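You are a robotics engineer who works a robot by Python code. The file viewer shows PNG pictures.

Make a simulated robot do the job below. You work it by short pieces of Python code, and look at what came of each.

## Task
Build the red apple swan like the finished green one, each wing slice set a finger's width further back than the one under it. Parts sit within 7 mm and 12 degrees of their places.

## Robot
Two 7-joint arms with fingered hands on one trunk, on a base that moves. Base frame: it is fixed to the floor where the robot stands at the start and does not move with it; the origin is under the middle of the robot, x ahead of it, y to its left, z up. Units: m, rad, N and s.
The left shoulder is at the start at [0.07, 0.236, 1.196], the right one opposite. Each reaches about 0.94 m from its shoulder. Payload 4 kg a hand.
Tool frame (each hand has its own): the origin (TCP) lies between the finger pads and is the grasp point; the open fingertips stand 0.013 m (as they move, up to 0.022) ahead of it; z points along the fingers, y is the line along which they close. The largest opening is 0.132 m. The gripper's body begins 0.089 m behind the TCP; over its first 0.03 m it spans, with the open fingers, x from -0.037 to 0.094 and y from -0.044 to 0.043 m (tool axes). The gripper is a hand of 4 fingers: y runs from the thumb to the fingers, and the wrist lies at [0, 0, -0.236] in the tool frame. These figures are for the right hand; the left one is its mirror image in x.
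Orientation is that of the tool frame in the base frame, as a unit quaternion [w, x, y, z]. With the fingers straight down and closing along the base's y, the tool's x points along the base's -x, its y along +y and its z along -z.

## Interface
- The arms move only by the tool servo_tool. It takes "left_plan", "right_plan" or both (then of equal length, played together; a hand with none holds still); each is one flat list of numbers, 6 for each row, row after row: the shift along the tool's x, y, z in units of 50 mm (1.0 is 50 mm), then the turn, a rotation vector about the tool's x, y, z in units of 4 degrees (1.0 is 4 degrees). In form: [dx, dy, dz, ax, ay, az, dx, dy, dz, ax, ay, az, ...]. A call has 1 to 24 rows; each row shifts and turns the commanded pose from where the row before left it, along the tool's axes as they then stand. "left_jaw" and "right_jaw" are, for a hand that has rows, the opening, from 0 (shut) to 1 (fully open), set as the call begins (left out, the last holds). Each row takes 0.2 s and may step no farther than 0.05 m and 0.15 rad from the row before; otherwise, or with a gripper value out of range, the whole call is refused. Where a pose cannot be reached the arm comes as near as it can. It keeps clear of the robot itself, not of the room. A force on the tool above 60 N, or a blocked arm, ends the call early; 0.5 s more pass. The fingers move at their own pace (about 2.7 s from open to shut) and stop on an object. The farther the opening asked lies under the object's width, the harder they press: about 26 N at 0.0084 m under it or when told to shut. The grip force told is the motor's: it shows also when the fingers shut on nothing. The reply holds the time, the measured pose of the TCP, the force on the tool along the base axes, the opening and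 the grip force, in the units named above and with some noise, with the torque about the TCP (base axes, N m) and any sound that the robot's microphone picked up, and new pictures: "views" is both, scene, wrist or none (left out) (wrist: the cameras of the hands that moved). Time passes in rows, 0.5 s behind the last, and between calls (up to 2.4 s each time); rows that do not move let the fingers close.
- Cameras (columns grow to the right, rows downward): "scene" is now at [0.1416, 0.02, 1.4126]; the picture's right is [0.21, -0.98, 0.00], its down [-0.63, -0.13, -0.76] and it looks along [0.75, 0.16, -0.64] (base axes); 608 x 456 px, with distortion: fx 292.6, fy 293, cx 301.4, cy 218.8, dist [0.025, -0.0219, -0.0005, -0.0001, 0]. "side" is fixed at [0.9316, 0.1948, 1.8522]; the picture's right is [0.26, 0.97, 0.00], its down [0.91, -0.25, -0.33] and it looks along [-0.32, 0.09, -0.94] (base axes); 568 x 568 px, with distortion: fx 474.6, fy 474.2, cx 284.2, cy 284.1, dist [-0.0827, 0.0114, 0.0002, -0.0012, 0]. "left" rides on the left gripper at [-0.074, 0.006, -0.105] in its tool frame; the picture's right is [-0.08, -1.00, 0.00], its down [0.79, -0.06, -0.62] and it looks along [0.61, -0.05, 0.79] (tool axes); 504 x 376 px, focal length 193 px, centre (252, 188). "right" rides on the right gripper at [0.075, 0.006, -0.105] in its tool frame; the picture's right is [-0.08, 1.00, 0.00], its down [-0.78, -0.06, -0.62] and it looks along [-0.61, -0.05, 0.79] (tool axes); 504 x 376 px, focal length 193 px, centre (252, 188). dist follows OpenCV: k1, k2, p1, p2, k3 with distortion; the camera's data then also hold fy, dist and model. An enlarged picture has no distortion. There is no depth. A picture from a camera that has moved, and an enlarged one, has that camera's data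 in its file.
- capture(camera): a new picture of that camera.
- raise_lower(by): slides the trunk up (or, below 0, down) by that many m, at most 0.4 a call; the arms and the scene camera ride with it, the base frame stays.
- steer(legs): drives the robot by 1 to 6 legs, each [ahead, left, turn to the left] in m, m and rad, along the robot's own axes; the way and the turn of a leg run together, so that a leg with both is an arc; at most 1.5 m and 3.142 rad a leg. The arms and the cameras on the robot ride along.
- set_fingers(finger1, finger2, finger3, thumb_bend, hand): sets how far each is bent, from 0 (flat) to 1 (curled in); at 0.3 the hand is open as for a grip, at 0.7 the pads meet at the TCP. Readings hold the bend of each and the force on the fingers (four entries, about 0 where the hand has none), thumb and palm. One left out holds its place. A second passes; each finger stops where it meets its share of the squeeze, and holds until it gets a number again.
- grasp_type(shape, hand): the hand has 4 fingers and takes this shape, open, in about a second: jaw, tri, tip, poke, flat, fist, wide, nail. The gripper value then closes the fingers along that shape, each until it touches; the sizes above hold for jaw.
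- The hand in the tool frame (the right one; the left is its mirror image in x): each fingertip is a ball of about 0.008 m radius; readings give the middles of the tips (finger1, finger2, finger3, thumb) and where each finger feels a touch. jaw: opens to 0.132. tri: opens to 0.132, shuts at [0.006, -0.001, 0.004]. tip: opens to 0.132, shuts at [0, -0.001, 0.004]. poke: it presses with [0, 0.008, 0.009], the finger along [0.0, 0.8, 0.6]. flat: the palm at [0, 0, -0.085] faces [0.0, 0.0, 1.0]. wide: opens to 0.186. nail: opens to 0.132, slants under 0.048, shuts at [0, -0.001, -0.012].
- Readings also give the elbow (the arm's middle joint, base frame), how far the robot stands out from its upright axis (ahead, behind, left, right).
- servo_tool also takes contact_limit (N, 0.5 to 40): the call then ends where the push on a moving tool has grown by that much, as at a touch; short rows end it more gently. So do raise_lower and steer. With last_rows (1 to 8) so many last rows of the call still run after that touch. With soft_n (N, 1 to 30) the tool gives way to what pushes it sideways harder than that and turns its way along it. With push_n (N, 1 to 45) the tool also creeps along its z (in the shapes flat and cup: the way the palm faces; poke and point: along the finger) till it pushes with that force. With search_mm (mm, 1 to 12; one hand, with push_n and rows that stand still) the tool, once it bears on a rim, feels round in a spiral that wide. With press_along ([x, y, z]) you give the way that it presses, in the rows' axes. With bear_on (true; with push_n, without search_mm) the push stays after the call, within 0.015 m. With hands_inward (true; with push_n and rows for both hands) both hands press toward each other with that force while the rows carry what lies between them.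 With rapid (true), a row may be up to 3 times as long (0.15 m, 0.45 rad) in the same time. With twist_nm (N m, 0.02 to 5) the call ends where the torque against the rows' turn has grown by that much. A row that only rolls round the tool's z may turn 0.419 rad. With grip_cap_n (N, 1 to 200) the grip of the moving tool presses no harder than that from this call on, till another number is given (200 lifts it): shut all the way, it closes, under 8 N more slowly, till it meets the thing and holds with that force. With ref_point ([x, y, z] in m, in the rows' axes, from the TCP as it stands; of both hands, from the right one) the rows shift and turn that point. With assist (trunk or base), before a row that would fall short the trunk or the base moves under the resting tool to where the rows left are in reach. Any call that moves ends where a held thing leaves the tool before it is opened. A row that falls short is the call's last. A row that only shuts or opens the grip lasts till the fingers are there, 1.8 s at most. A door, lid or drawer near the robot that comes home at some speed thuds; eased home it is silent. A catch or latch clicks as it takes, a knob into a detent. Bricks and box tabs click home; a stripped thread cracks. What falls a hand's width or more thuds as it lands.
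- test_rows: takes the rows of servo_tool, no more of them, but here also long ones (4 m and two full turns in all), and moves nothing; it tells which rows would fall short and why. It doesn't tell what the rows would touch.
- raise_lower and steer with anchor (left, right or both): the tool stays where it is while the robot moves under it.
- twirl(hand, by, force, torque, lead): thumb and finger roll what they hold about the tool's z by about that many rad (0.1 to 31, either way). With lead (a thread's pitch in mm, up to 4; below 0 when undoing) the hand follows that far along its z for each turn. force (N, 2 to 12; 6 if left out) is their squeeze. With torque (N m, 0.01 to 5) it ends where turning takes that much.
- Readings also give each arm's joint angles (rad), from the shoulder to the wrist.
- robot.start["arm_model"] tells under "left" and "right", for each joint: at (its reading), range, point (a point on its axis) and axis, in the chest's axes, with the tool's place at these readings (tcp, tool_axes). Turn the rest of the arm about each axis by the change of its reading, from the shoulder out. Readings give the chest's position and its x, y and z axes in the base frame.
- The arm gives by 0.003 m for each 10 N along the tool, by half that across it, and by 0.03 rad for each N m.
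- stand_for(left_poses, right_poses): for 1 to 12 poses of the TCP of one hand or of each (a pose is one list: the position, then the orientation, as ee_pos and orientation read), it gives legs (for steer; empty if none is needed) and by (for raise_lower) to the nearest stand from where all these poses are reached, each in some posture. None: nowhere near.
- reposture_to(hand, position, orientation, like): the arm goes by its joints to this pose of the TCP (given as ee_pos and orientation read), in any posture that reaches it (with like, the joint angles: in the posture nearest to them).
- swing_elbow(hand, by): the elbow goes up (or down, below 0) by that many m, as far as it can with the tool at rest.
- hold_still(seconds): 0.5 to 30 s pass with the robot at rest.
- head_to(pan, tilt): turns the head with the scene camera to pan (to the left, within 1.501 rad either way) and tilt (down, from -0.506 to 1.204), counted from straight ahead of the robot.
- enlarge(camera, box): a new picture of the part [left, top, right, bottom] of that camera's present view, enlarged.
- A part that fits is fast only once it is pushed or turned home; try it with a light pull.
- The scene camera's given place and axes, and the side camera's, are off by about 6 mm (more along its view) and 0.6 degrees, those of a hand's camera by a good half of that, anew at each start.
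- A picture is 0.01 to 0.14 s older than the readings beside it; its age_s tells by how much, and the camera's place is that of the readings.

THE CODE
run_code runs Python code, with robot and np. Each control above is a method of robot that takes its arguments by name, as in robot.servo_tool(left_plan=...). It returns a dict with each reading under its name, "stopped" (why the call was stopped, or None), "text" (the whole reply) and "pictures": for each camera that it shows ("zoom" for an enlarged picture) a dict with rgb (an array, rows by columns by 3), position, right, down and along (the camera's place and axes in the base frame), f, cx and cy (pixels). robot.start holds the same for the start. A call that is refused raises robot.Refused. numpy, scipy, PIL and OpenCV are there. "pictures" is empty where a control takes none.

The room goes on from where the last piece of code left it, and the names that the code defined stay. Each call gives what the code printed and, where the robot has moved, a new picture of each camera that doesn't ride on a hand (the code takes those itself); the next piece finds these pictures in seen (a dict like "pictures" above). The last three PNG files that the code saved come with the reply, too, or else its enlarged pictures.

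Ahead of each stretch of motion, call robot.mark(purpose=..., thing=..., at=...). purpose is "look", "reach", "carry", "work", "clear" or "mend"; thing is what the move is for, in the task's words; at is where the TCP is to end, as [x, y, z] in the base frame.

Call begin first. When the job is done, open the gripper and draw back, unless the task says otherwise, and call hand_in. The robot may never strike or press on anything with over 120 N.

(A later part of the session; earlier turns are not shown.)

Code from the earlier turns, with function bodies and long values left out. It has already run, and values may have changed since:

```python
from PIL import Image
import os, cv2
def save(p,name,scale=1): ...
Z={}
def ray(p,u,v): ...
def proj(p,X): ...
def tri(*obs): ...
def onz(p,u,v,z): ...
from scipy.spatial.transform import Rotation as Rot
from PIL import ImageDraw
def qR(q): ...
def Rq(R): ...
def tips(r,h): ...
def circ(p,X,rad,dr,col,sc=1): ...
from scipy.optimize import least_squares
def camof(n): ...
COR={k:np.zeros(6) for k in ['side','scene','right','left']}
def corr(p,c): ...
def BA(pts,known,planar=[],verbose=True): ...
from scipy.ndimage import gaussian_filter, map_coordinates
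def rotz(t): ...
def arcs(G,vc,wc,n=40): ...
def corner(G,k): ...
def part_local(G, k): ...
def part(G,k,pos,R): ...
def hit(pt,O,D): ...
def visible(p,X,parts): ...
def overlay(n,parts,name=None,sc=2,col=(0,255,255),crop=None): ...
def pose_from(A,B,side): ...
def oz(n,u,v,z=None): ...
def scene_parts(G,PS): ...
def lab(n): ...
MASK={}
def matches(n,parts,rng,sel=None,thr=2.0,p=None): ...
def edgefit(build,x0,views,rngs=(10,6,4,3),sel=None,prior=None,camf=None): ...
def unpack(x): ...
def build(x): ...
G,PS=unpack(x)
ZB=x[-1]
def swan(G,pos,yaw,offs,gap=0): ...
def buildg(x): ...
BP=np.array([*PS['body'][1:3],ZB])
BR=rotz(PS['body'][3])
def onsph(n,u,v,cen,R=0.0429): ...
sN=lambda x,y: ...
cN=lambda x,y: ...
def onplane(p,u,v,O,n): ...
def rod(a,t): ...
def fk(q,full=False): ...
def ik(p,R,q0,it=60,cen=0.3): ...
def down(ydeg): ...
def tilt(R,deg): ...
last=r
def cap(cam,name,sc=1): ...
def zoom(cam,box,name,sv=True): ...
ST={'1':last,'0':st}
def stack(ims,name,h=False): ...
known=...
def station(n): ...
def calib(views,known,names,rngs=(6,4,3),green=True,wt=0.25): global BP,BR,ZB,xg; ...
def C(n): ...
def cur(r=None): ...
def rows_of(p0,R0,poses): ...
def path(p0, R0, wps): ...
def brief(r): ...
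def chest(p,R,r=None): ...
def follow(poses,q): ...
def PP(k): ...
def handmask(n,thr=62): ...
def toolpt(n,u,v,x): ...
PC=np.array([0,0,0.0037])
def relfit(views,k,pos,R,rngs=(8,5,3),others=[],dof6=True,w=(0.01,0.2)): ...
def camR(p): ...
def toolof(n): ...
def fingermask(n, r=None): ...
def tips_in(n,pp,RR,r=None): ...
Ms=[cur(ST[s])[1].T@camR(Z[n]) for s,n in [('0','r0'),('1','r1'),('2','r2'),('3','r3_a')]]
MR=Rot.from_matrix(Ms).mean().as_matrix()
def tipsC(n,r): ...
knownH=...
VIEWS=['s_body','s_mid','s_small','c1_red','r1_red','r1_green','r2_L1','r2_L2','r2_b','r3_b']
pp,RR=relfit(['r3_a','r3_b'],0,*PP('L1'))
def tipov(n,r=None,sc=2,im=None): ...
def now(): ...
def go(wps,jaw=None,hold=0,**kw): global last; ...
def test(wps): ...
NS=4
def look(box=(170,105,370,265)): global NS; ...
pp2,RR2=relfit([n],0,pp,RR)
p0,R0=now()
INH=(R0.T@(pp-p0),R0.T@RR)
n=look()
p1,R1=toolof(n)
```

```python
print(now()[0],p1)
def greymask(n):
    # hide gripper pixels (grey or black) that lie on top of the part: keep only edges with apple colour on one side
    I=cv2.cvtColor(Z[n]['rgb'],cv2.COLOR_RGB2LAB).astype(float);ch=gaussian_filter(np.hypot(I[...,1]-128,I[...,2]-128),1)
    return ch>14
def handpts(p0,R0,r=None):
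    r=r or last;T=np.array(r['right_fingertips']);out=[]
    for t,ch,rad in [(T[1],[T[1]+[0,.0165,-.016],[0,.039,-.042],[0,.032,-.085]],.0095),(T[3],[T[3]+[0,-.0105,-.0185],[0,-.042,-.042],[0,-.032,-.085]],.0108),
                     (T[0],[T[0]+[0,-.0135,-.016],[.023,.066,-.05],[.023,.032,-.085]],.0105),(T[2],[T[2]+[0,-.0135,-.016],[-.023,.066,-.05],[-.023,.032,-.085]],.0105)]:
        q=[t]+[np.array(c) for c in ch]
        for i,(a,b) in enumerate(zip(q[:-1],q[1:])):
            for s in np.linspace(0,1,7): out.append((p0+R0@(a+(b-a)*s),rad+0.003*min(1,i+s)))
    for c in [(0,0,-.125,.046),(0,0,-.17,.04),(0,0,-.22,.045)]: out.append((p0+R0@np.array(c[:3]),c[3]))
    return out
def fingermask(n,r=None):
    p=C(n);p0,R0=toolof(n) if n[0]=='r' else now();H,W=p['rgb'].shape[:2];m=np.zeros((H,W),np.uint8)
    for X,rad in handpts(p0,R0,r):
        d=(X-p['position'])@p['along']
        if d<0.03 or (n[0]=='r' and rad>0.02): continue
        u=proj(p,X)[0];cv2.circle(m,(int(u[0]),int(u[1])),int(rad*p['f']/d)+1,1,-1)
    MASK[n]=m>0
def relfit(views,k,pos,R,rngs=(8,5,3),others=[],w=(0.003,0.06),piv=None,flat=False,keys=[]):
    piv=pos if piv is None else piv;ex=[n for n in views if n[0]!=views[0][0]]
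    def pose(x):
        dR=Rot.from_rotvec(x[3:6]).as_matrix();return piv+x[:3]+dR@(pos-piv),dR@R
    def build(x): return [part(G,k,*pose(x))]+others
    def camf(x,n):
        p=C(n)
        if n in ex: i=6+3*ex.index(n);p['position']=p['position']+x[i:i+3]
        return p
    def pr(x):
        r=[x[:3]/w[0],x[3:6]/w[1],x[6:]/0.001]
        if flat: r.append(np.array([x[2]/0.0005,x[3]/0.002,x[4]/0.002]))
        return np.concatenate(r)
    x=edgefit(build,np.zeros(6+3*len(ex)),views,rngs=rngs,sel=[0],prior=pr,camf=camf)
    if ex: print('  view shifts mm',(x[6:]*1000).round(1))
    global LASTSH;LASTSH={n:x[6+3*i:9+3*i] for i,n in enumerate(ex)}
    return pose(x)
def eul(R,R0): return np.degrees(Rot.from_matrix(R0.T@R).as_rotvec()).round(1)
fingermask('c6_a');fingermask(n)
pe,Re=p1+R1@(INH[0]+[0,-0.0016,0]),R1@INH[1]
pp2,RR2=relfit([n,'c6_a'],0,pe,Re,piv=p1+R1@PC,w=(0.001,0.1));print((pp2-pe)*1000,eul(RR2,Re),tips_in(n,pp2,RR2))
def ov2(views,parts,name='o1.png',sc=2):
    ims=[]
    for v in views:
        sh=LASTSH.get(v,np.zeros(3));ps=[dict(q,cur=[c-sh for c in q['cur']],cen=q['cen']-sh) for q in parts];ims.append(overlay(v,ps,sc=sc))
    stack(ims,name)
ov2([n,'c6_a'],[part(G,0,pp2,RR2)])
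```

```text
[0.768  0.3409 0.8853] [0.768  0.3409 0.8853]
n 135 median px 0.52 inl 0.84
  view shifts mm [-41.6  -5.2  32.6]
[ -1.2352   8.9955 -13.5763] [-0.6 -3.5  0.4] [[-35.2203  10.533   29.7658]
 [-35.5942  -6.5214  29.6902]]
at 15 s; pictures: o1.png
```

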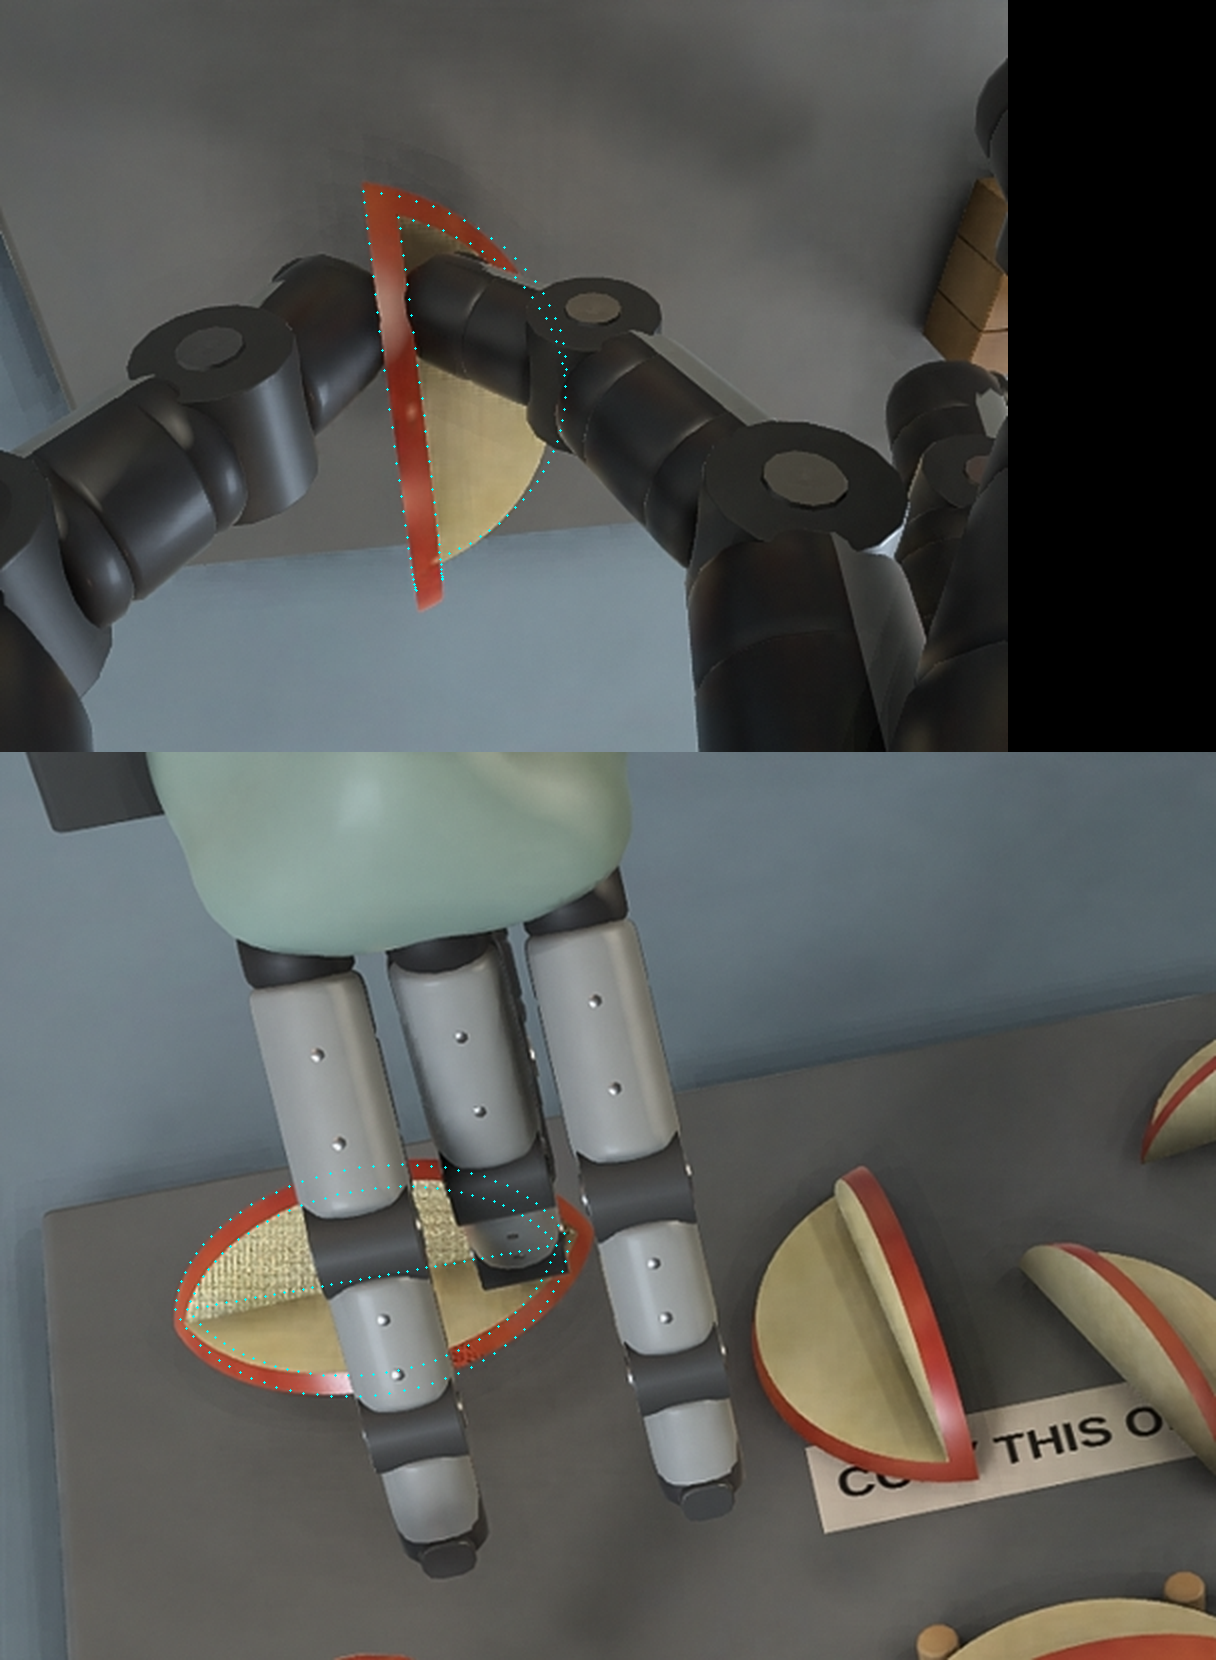

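```python
def labels(p,uv,parts):
    D=np.array(p['along'])+((uv[:,:1]-p['cx'])/p['f'])*p['right']+((uv[:,1:]-p['cy'])/p['f'])*p['down'];D/=np.linalg.norm(D,axis=1)[:,None]
    O=np.array(p['position']);T=np.array([hit(pt,O,D) for pt in parts]);j=T.argmin(0);t=T.min(0);L=np.zeros(len(uv),int)
    for i,pt in enumerate(parts):
        m=(j==i)&np.isfinite(t)
        if m.any():
            X=((O+D[m]*t[m,None])-pt['cen'])@pt['R']/pt['ax'];L[m]=np.where(abs((X*X).sum(1)-1)<1e-5,3 if pt.get('green') else 1,2)
    return L
COLS=np.array([[0,0,0],[0,40,28],[25,-2,25],[0,-25,45]],float)
def matches(n,parts,rng,sel=None,thr=1.5,p=None):
    p=p or C(n);I=lab(n);H,W=I.shape[:2];out=[]
    for pi,pt in enumerate(parts):
        if sel is not None and pi not in sel: continue
        for ci,c in enumerate(pt['cur']):
            if not pt['use'][ci]: continue
            v=visible(p,c,parts);uv=proj(p,c);tg=np.gradient(uv,axis=0);ln=np.linalg.norm(tg,axis=1);tg/=ln[:,None]+1e-9;nr=np.stack([-tg[:,1],tg[:,0]],1)
            v&=(uv[:,0]>rng+2)&(uv[:,0]<W-rng-3)&(uv[:,1]>rng+2)&(uv[:,1]<H-rng-3)&((c-p['position'])@p['along']>0.02);v[[0,-1]]=False
            if n in MASK:
                ii=np.clip(uv.astype(int),0,[W-1,H-1]); v&=~MASK[n][ii[:,1],ii[:,0]]
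            la=labels(p,uv-1.8*nr,parts);lb=labels(p,uv+1.8*nr,parts);v&=la!=lb
            idx=np.where(v)[0]
            if not len(idx): continue
            ex=COLS[lb[idx]]-COLS[la[idx]];ex/=np.linalg.norm(ex,axis=1)[:,None]
            s=np.arange(-rng,rng+.01,0.5);Q=uv[idx,None]+s[None,:,None]*nr[idx,None]
            val=np.stack([map_coordinates(I[...,k],[Q[...,1]-0.5,Q[...,0]-0.5],order=1) for k in range(3)],-1)
            gv=np.gradient(val,0.5,axis=1);g=np.linalg.norm(gv,axis=-1);cs=(gv*ex[:,None]).sum(-1)/(g+1e-9)
            pk=np.zeros_like(g);pk[:,1:-1]=np.where((g[:,1:-1]>=g[:,:-2])&(g[:,1:-1]>=g[:,2:])&(g[:,1:-1]>thr)&(cs[:,1:-1]>0.35),np.minimum(g[:,1:-1],8)*cs[:,1:-1]*np.exp(-(s[1:-1]/rng)**2),0)
            j=pk.argmax(1);ok=pk.max(1)>0;r=np.arange(len(idx));jj=np.clip(j,1,len(s)-2)
            a,b,cc=g[r,jj-1],g[r,jj],g[r,jj+1];ds=0.25*(a-cc)/np.minimum(a-2*b+cc,-1e-6)
            q=uv[idx]+(s[jj]+np.clip(ds,-.5,.5))[:,None]*nr[idx]
            if ok.any(): out.append((pi,ci,idx[ok],q[ok],nr[idx][ok]))
    return out
def edgefit(build,x0,views,rngs=(10,6,4,3),sel=None,prior=None,camf=None,wt=0.7):
    x=np.array(x0,float);cf=camf or (lambda x,n:C(n))
    for rng in rngs:
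        parts=build(x);M={n:matches(n,parts,rng,sel,p=cf(x,n)) for n in views};s=max(0.7,rng/4)
        def raw(x):
            ps=build(x);r=[np.zeros(0)]
            for n in views:
                p=cf(x,n)
                for pi,ci,idx,q,nr in M[n]: r.append(((proj(p,ps[pi]['cur'][ci][idx])-q)*nr).sum(1))
            return np.concatenate(r)
        def res(x):
            e=raw(x);e=wt*s*np.sign(e)*np.sqrt(np.log1p((e/s)**2));return np.concatenate([e,prior(x)]) if prior else e
        x=least_squares(res,x,x_scale=0.001,max_nfev=12).x
    r=raw(x);print('  n',len(r),'median px',np.median(np.abs(r)).round(2),'inl',(np.abs(r)<1.5).mean().round(2))
    return x
_swan=swan
pp2,RR2=relfit([n,'c6_a'],0,pe,Re,piv=p1+R1@PC,w=(0.001,0.1),rngs=(10,8,5,3));print((pp2-pe)*1000,eul(RR2,Re),tips_in(n,pp2,RR2))
ov2([n,'c6_a'],[part(G,0,pp2,RR2)])
```

```text
n 103 median px 1.04 inl 0.63
  view shifts mm [-0.6 -1.2 -0.6]
[ 0.7867 -0.1474 -1.8115] [-1.1  4.   0.3] [[-28.6935  10.9104  13.9052]
 [-29.0246  -6.1433  13.6583]]
at 15 s; pictures: o1.png
```

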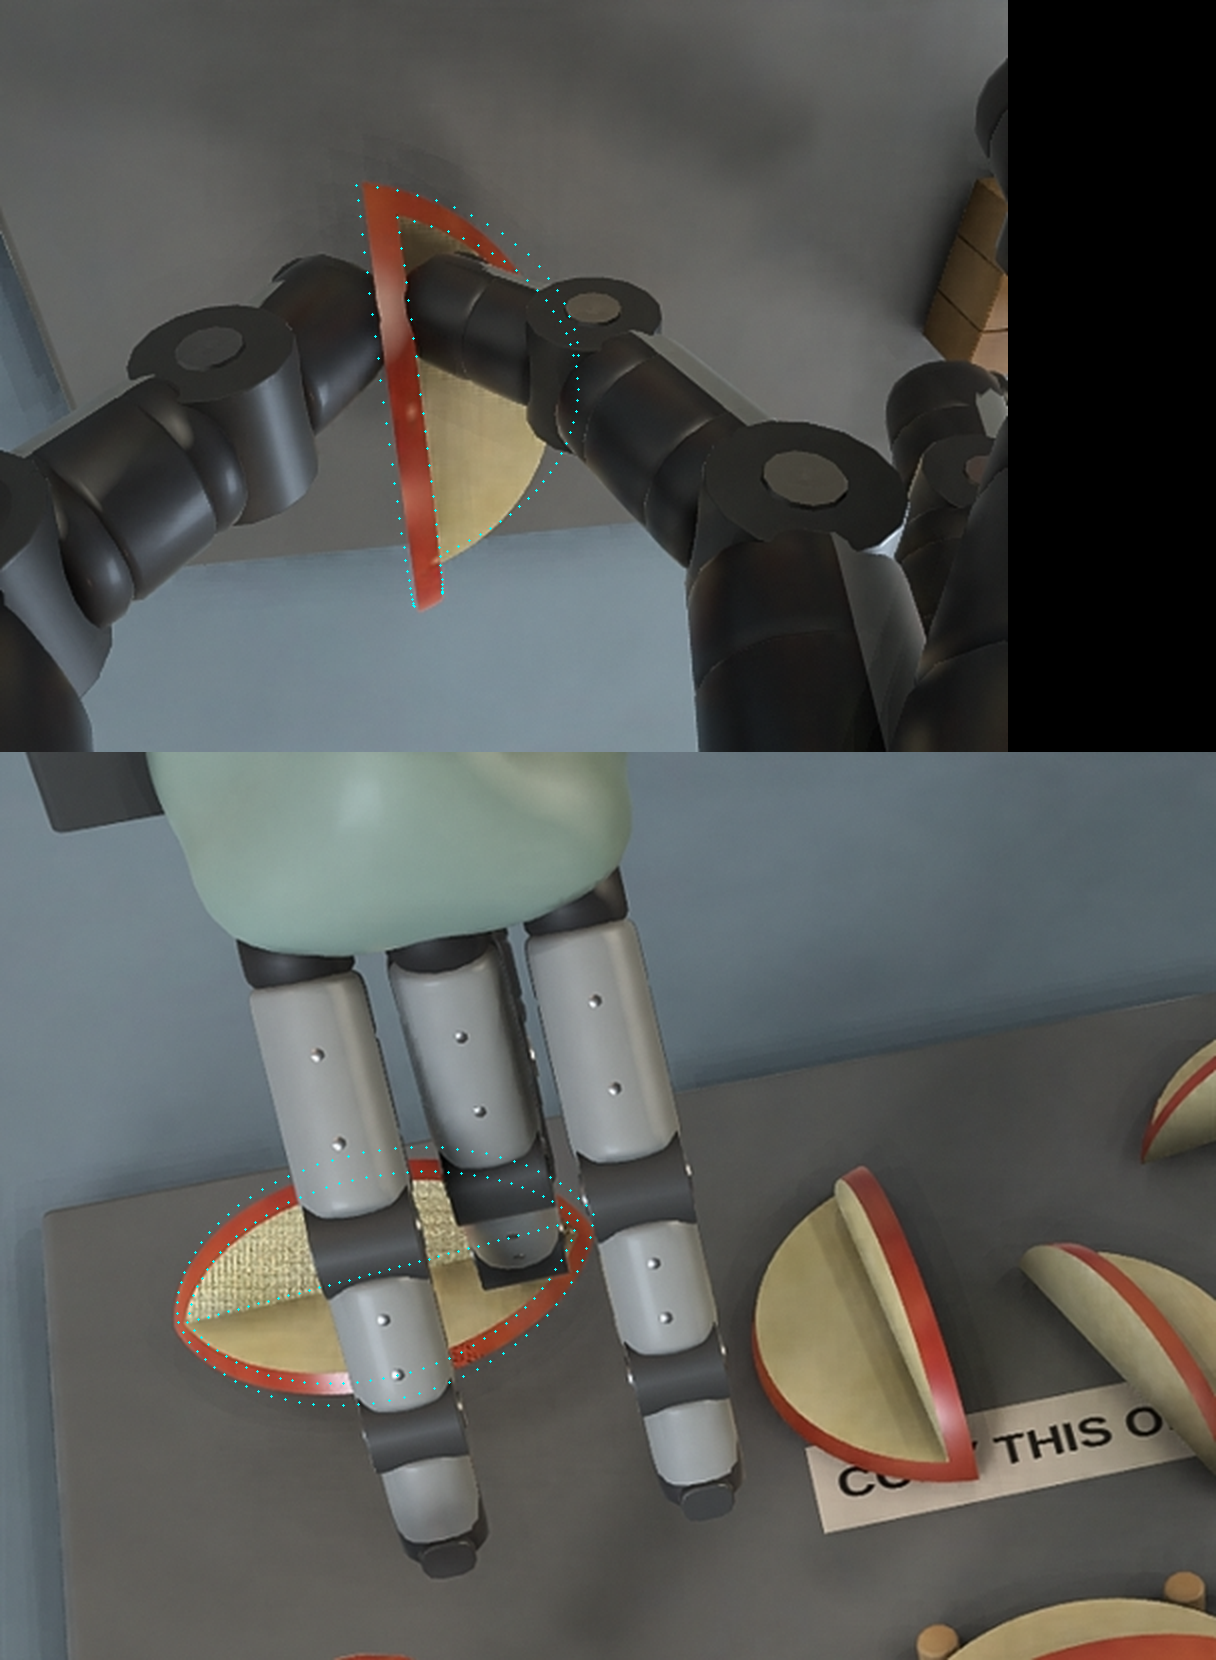

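```python
print(np.linalg.det(RR2),RR2@RR2.T,G)
parts=scene_parts(G,{k:v for k,v in PS.items() if k!='L1'})
overlay('c6_a',parts+[part(G,0,pe,Re)],'o1.png')
zoom('right',[210,125,300,195],'r6_b',False);zoom('right',[225,185,325,260],'r6_c',False)
stack([Image.fromarray(Z['r6_b']['rgb']),Image.fromarray(Z['r6_c']['rgb'])],'o2.png',True)
stack([Image.fromarray(Z[k]['rgb']) for k in ['r3_b','r5_a','r6_a']],'o3.png',True)
```

```text
1.0000000000000016 [[ 1. -0.  0.]
 [-0.  1.  0.]
 [ 0.  0.  1.]] {'a': 0.0429, 'b': 0.0429, 'c': 0.0429, 'w0': 0.009, 'h0': 0.009, 't': 0.005, 'tw': 0.005, 'hb': 0.0001}
at 15 s; pictures: o1.png, o2.png, o3.png
```

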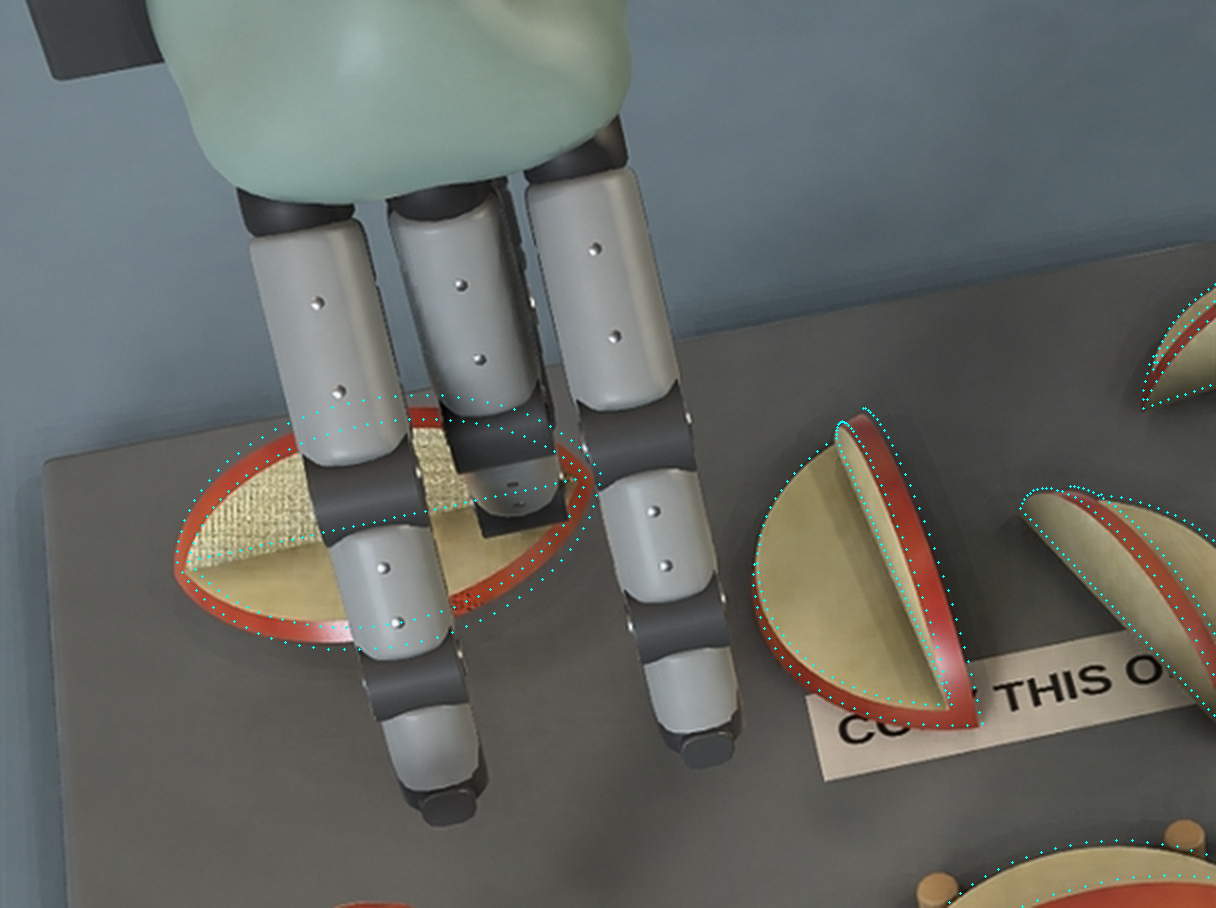

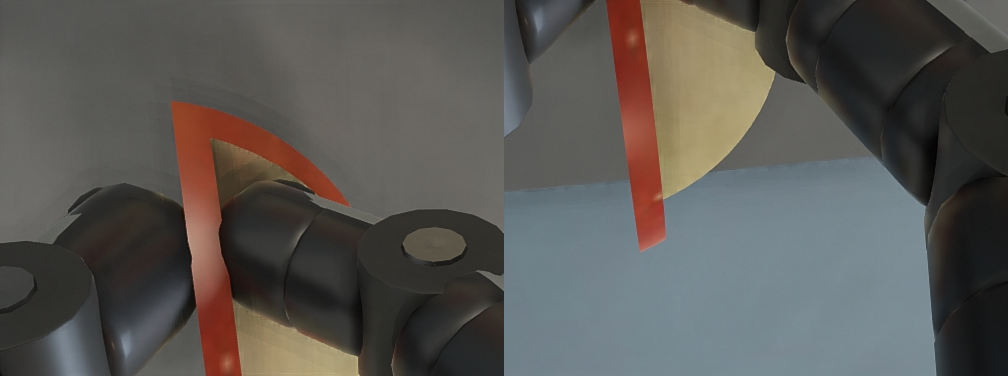

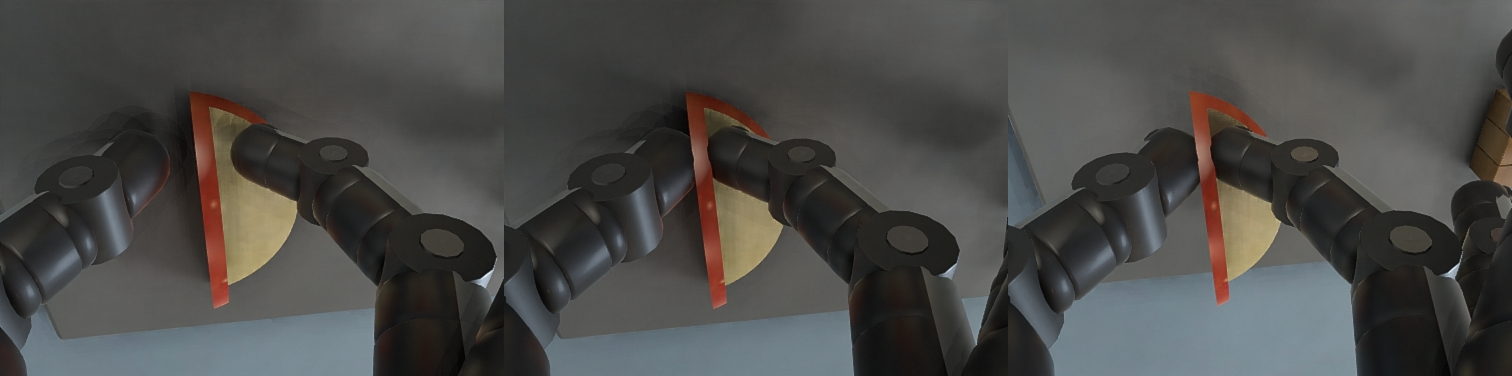

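```python
def squash(pt,c,d,s):
    Sm=np.eye(3)-s*np.outer(d,d);A=Sm@pt['R']
    return dict(pt,cur=[(q-c)@Sm.T+c for q in pt['cur']],cen=Sm@(pt['cen']-c)+c,R=np.linalg.inv(A).T)
def handfit(views,k,pos,R,rngs=(10,8,5,3),others=[],w=(0.001,0.1),s0=0.11):
    p0,R0=toolof(views[0]);piv=p0+R0@PC;d=R0[:,1];ex=[n for n in views if n[0]!='r']
    def pose(x):
        dR=Rot.from_rotvec(x[3:6]).as_matrix();return piv+x[:3]+dR@(pos-piv),dR@R
    def build(x): return [squash(part(G,k,*pose(x)),piv,d,x[6])]+others
    def camf(x,n):
        p=C(n)
        if n in ex: i=7+3*ex.index(n);p['position']=p['position']+x[i:i+3]
        return p
    x0=np.zeros(7+3*len(ex));x0[6]=s0
    x=edgefit(build,x0,views,rngs=rngs,sel=[0],prior=lambda x:np.concatenate([x[:3]/w[0],x[3:6]/w[1],[(x[6]-s0)/0.04],x[7:]/0.001]),camf=camf)
    global LASTSH,LASTP;LASTSH={n:x[7+3*i:10+3*i] for i,n in enumerate(ex)};LASTP=build(x)
    print('  squeeze',x[6].round(3),'shift',(x[:3]@R*1000).round(1),'turn',eul(pose(x)[1],R),'views',(x[7:]*1000).round(1))
    return pose(x)
pp2,RR2=handfit([n,'c6_a'],0,pe,Re);print(tips_in(n,pp2,RR2),eul(RR2,BR))
ov2([n,'c6_a'],LASTP)
```

```text
n 140 median px 0.23 inl 1.0
  squeeze 0.174 shift [ 0.5 -0.3 -0.2] turn [-1.5  1.9  0.4] views [ 0.4 -1.2  0.4]
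[[-28.4877  10.5746  14.2252]
 [-28.8589  -6.4763  13.8672]] [-1.5  1.7  2.1]
at 15 s; pictures: o1.png
```

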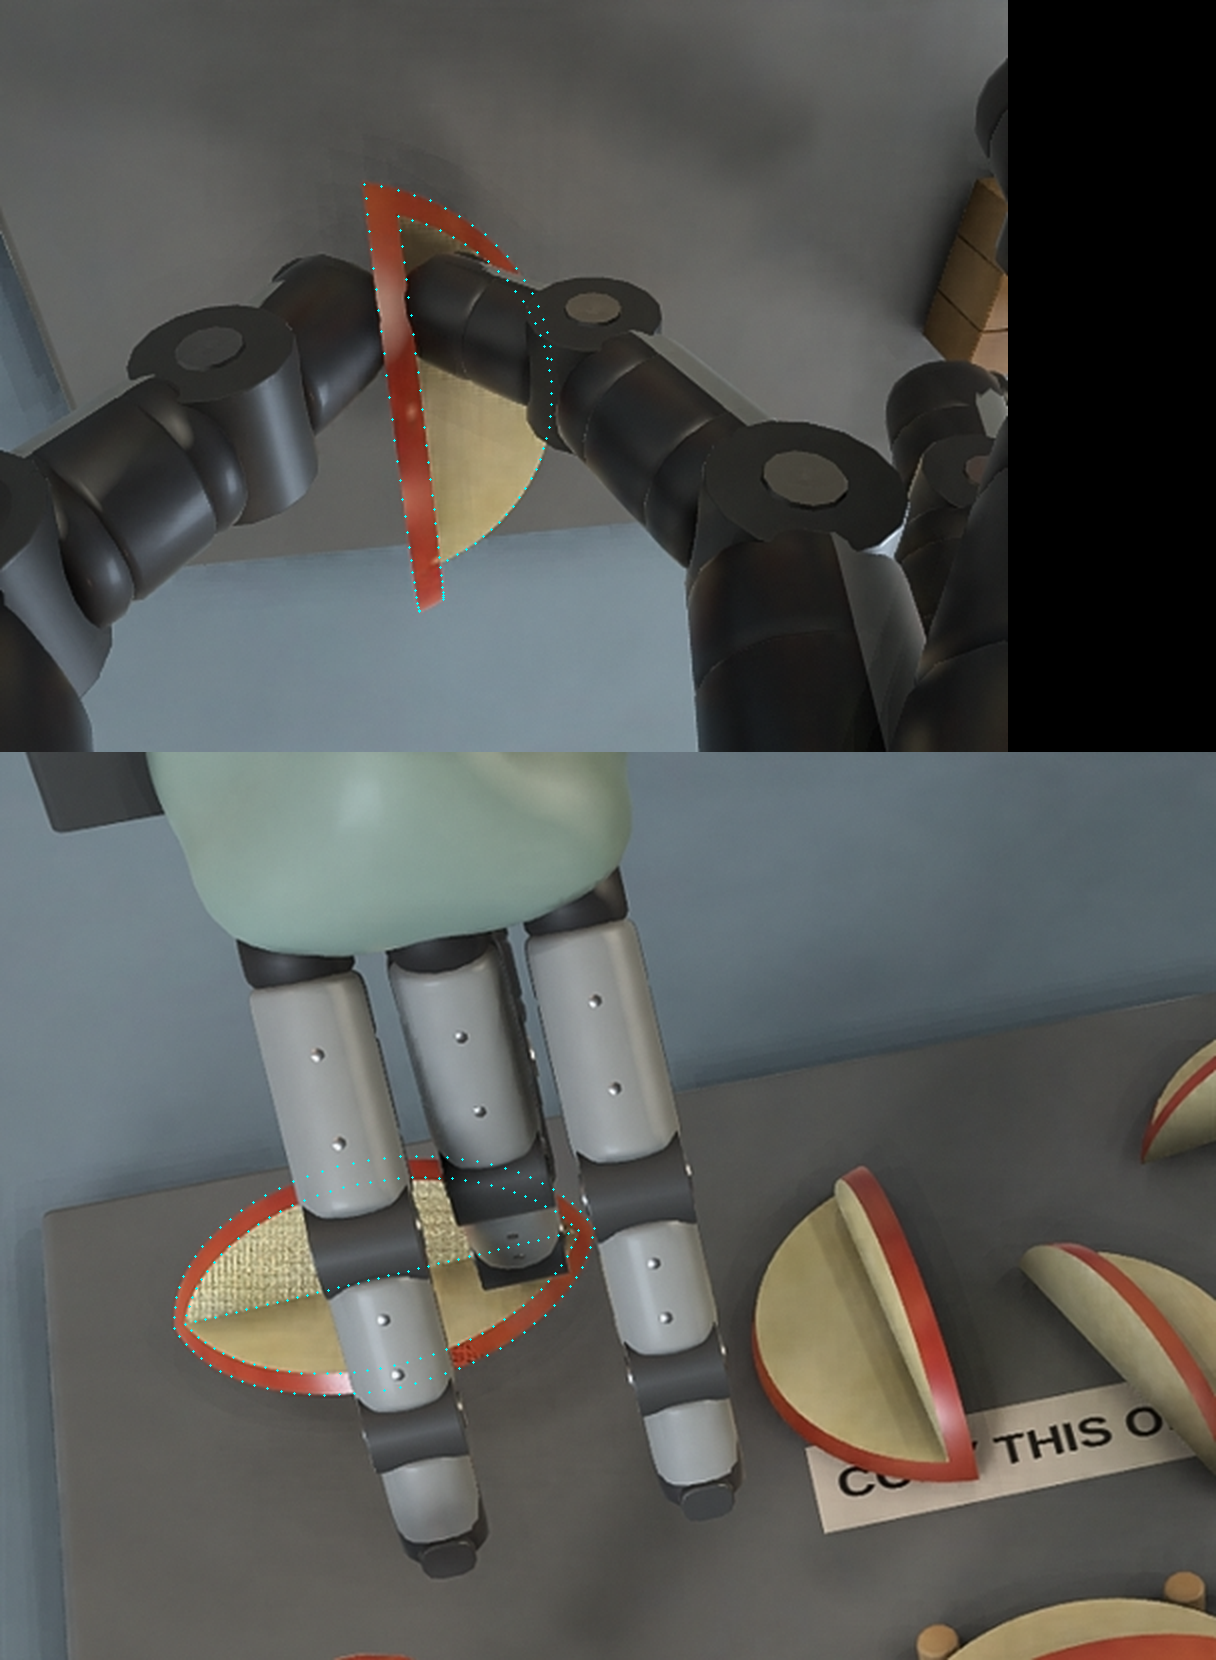

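```python
def setinh(n,pp,RR):
    global INH
    p0,R0=toolof(n);INH=(R0.T@(pp-p0),R0.T@RR)
def target(k,s,shift,gap=0.0005,up=0.0):
    v,w=corner(G,k);return BP+BR@np.array([-shift,s*(v+gap),w+up]),(BR if s>0 else BR@rotz(np.pi))
def toolfor(pp,RR):
    R=RR@INH[1].T;return pp-R@INH[0],R
setinh(n,pp2,RR2)
p0,R0=now();ph,Rh=toolfor(*target(0,1,0.0195,0.005,0.014));pf,Rf=toolfor(*target(0,1,0.019));print(ph,pf)
robot.mark(purpose='carry',thing='large red wing slice',at=[float(a) for a in pf])
top=ZB+0.08
r=go([(np.array([p0[0]-0.004,p0[1]-0.025,top-0.004]),R0,3),(np.array([ph[0]+0.03,ph[1]+0.03,top]),Rh,6),(np.array([ph[0]-0.001,ph[1],top-0.012]),Rh,3),(ph,Rh,3)],grip_cap_n=5)
def bodybox(cam,c=None,half=0.065,asp=1.34):
    p=robot.capture(camera=cam)['pictures'][cam];p=corr(p,COR[cam]);c=BP+BR@np.array([-0.015,0,0.02]) if c is None else c
    u=proj(p,c)[0];h=half*p['f']/((c-p['position'])@p['along']);H,W=p['rgb'].shape[:2];w=h*asp if cam!='side' else h
    return [max(0,u[0]-w),max(0,u[1]-h),min(W,u[0]+w),min(H,u[1]+h)]
def look3(c=None,half=0.062):
    global NS
    NS+=1;ST[str(NS)]=last;out=[]
    for cam,nm in [('right',f'r{NS}_a'),('scene',f'c{NS}_a'),('side',f's{NS}_a')]:
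        zoom(cam,bodybox(cam,c,half),nm,False);fingermask(nm);out.append(nm)
    return out
V=look3();LASTSH={}
p1,R1=toolof(V[0]);held=squash(part(G,0,p1+R1@INH[0],R1@INH[1]),p1+R1@PC,R1[:,1],0.17);body=part(G,'body',BP,BR)
ov2(V[:2],[held,body]);ov2(V[2:],[held,body],'o2.png')
```

```text
[0.6361 0.189  0.877 ] [0.6405 0.1901 0.863 ]
t 18.2 stop None p [0.6349 0.1882 0.8748] yaw 187.6 z [-0.1101  0.0168 -0.9938] F [0.5, -0.4, 0.3] w 0.0003 gf 4.7
  tips [0.0003, 0.007, 0.0049] [0.0005, -0.01, 0.0035] ff [0.0, 4.5, 0.1, 0.0, 4.5, 0.0] q [1.993, 0.682, -2.154, 2.065, -1.126, 0.251, -0.066]
   ["right joints allow a turn about the tool's z of: [3.142, -2.967]"] ['right_touch: [-, [0.0009, 0.0011, 0.0043], -, [-0.0005, -0.0027, 0.0036]]']
  err mm [-1.   0.1 -1.5] deg [-0.32  0.09  0.12]
at 18 s; pictures: scene, side, o1.png, o2.png
```

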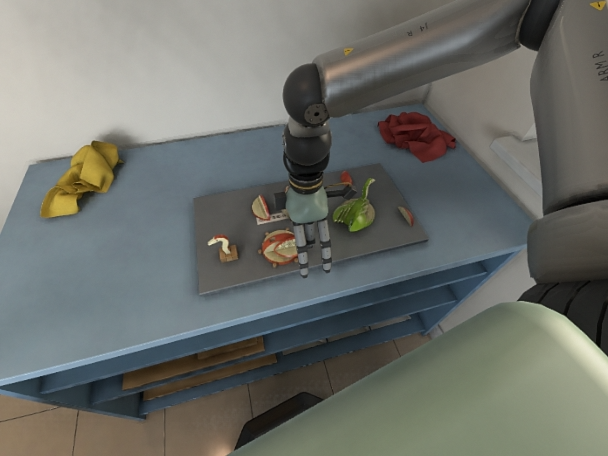

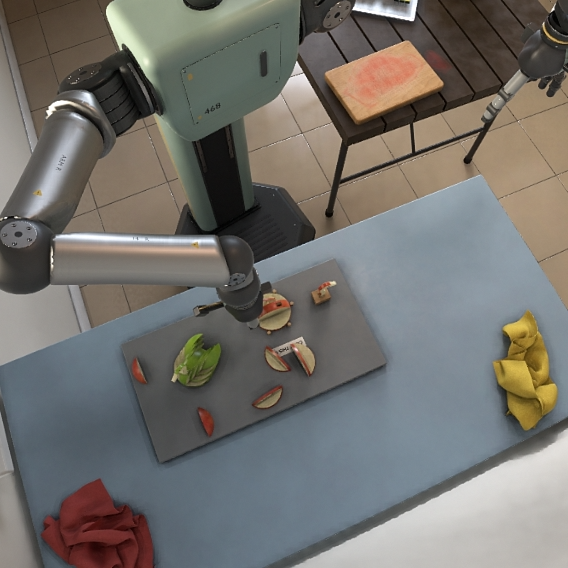

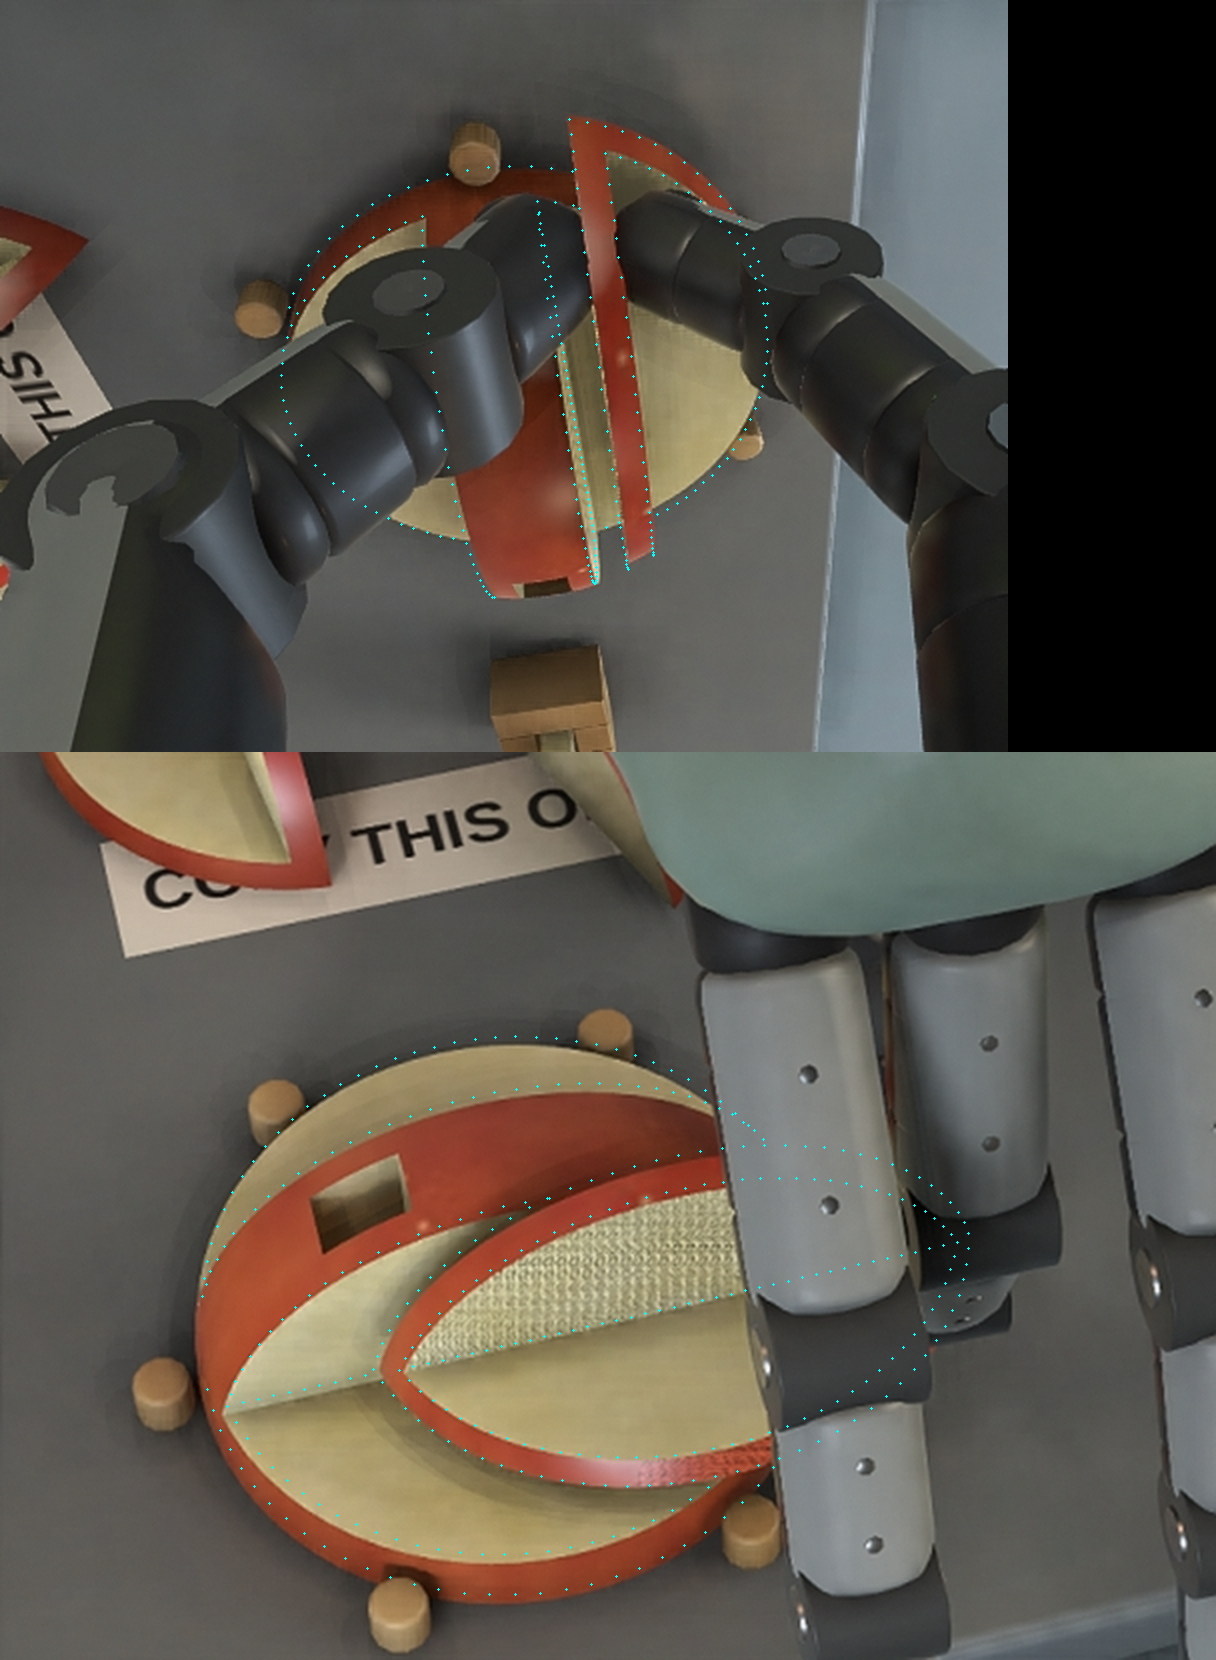

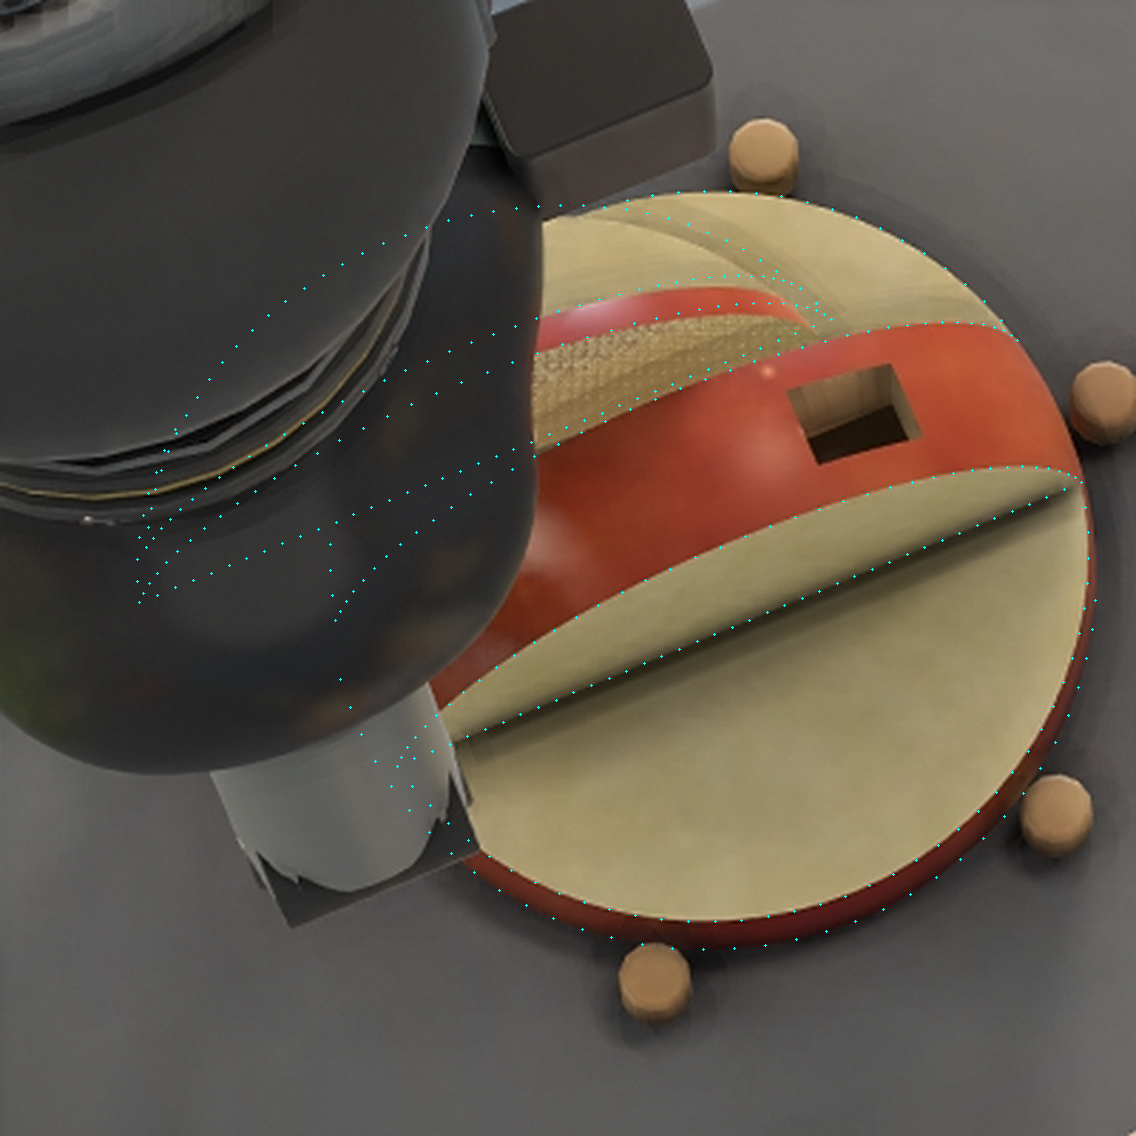

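```python
def handpts(p0,R0,r=None):
    r=r or last;T=np.array(r['right_fingertips']);out=[]
    for t,ch,rad in [(T[1],[T[1]+[0,.0165,-.016],[0,.039,-.042],[0,.032,-.085]],.009),(T[3],[T[3]+[0,-.0105,-.0185],[0,-.042,-.042],[0,-.032,-.085]],.0102),
                     (T[0],[T[0]+[0,-.0135,-.016],[.023,.066,-.05],[.023,.032,-.085]],.0105),(T[2],[T[2]+[0,-.0135,-.016],[-.023,.066,-.05],[-.023,.032,-.085]],.0105)]:
        q=[t]+[np.array(c) for c in ch]
        for i,(a,b) in enumerate(zip(q[:-1],q[1:])):
            for s in np.linspace(0,1,7): out.append((p0+R0@(a+(b-a)*s),rad+0.003*min(1,i+s)))
    for c in [(0,0,-.125,.048),(0,-0.02,-.11,.034),(0,0.02,-.11,.034),(0,0,-.17,.042),(0,0,-.22,.047),(0,0,-.27,.047),(-.042,0,-.12,.021)]: out.append((p0+R0@np.array(c[:3]),c[3]))
    return out
def jointfit(views,k,pos,R,static,held=True,rngs=(10,7,4,3),w=(0.0015,0.1),s0=0.15,flat=False):
    p0,R0=toolof(views[0]) if views[0][0]=='r' else now();piv=p0+R0@PC if held else pos;d=R0[:,1]
    def pose(x):
        dR=Rot.from_rotvec(x[3:6]).as_matrix();return piv+x[:3]+dR@(pos-piv),dR@R
    def build(x):
        q=part(G,k,*pose(x));return [squash(q,piv+x[:3],d,x[6]) if held else q]+static
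    def camf(x,n):
        p=C(n);i=7+3*views.index(n);p['position']=p['position']+x[i:i+3];return p
    def pr(x):
        r=[x[:3]/w[0],x[3:6]/w[1],[(x[6]-s0)/0.05],x[7:]/0.0012]
        if flat: r.append(np.array([x[2]/0.0005,x[3]/0.01,x[4]/0.01]))
        return np.concatenate(r)
    x0=np.zeros(7+3*len(views));x0[6]=s0
    x=edgefit(build,x0,views,rngs=rngs,prior=pr,camf=camf)
    global LASTSH,LASTP;LASTSH={n:x[7+3*i:10+3*i] for i,n in enumerate(views)};LASTP=build(x)
    pp,RR=pose(x);Rb=BR if RR[:,0]@BR[:,0]>0 else BR@rotz(np.pi)
    print('  squeeze',x[6].round(3),'views',(x[7:]*1000).round(1),'\n  in body frame',((pp-BP)@BR*1000).round(1),'turn',eul(RR,Rb))
    return pp,RR
for v in V: fingermask(v)
pp,RR=jointfit(V,0,p1+R1@INH[0],R1@INH[1],[body])
SH=LASTSH[V[0]];setinh(V[0],pp-SH,RR);print(tips_in(V[0],pp-SH,RR))
ov2(V[:2],LASTP)
```

```text
n 451 median px 0.2 inl 0.99
  squeeze 0.181 views [ 0.6 -0.4  0.1  0.8 -0.8  0.8  0.2  0.   0.6] 
  in body frame [-21.   14.1  21.7] turn [-1.5  1.6 -0.2]
[[-27.7417  10.429   13.7018]
 [-27.9978  -6.6069  12.8581]]
at 18 s; pictures: o1.png
```

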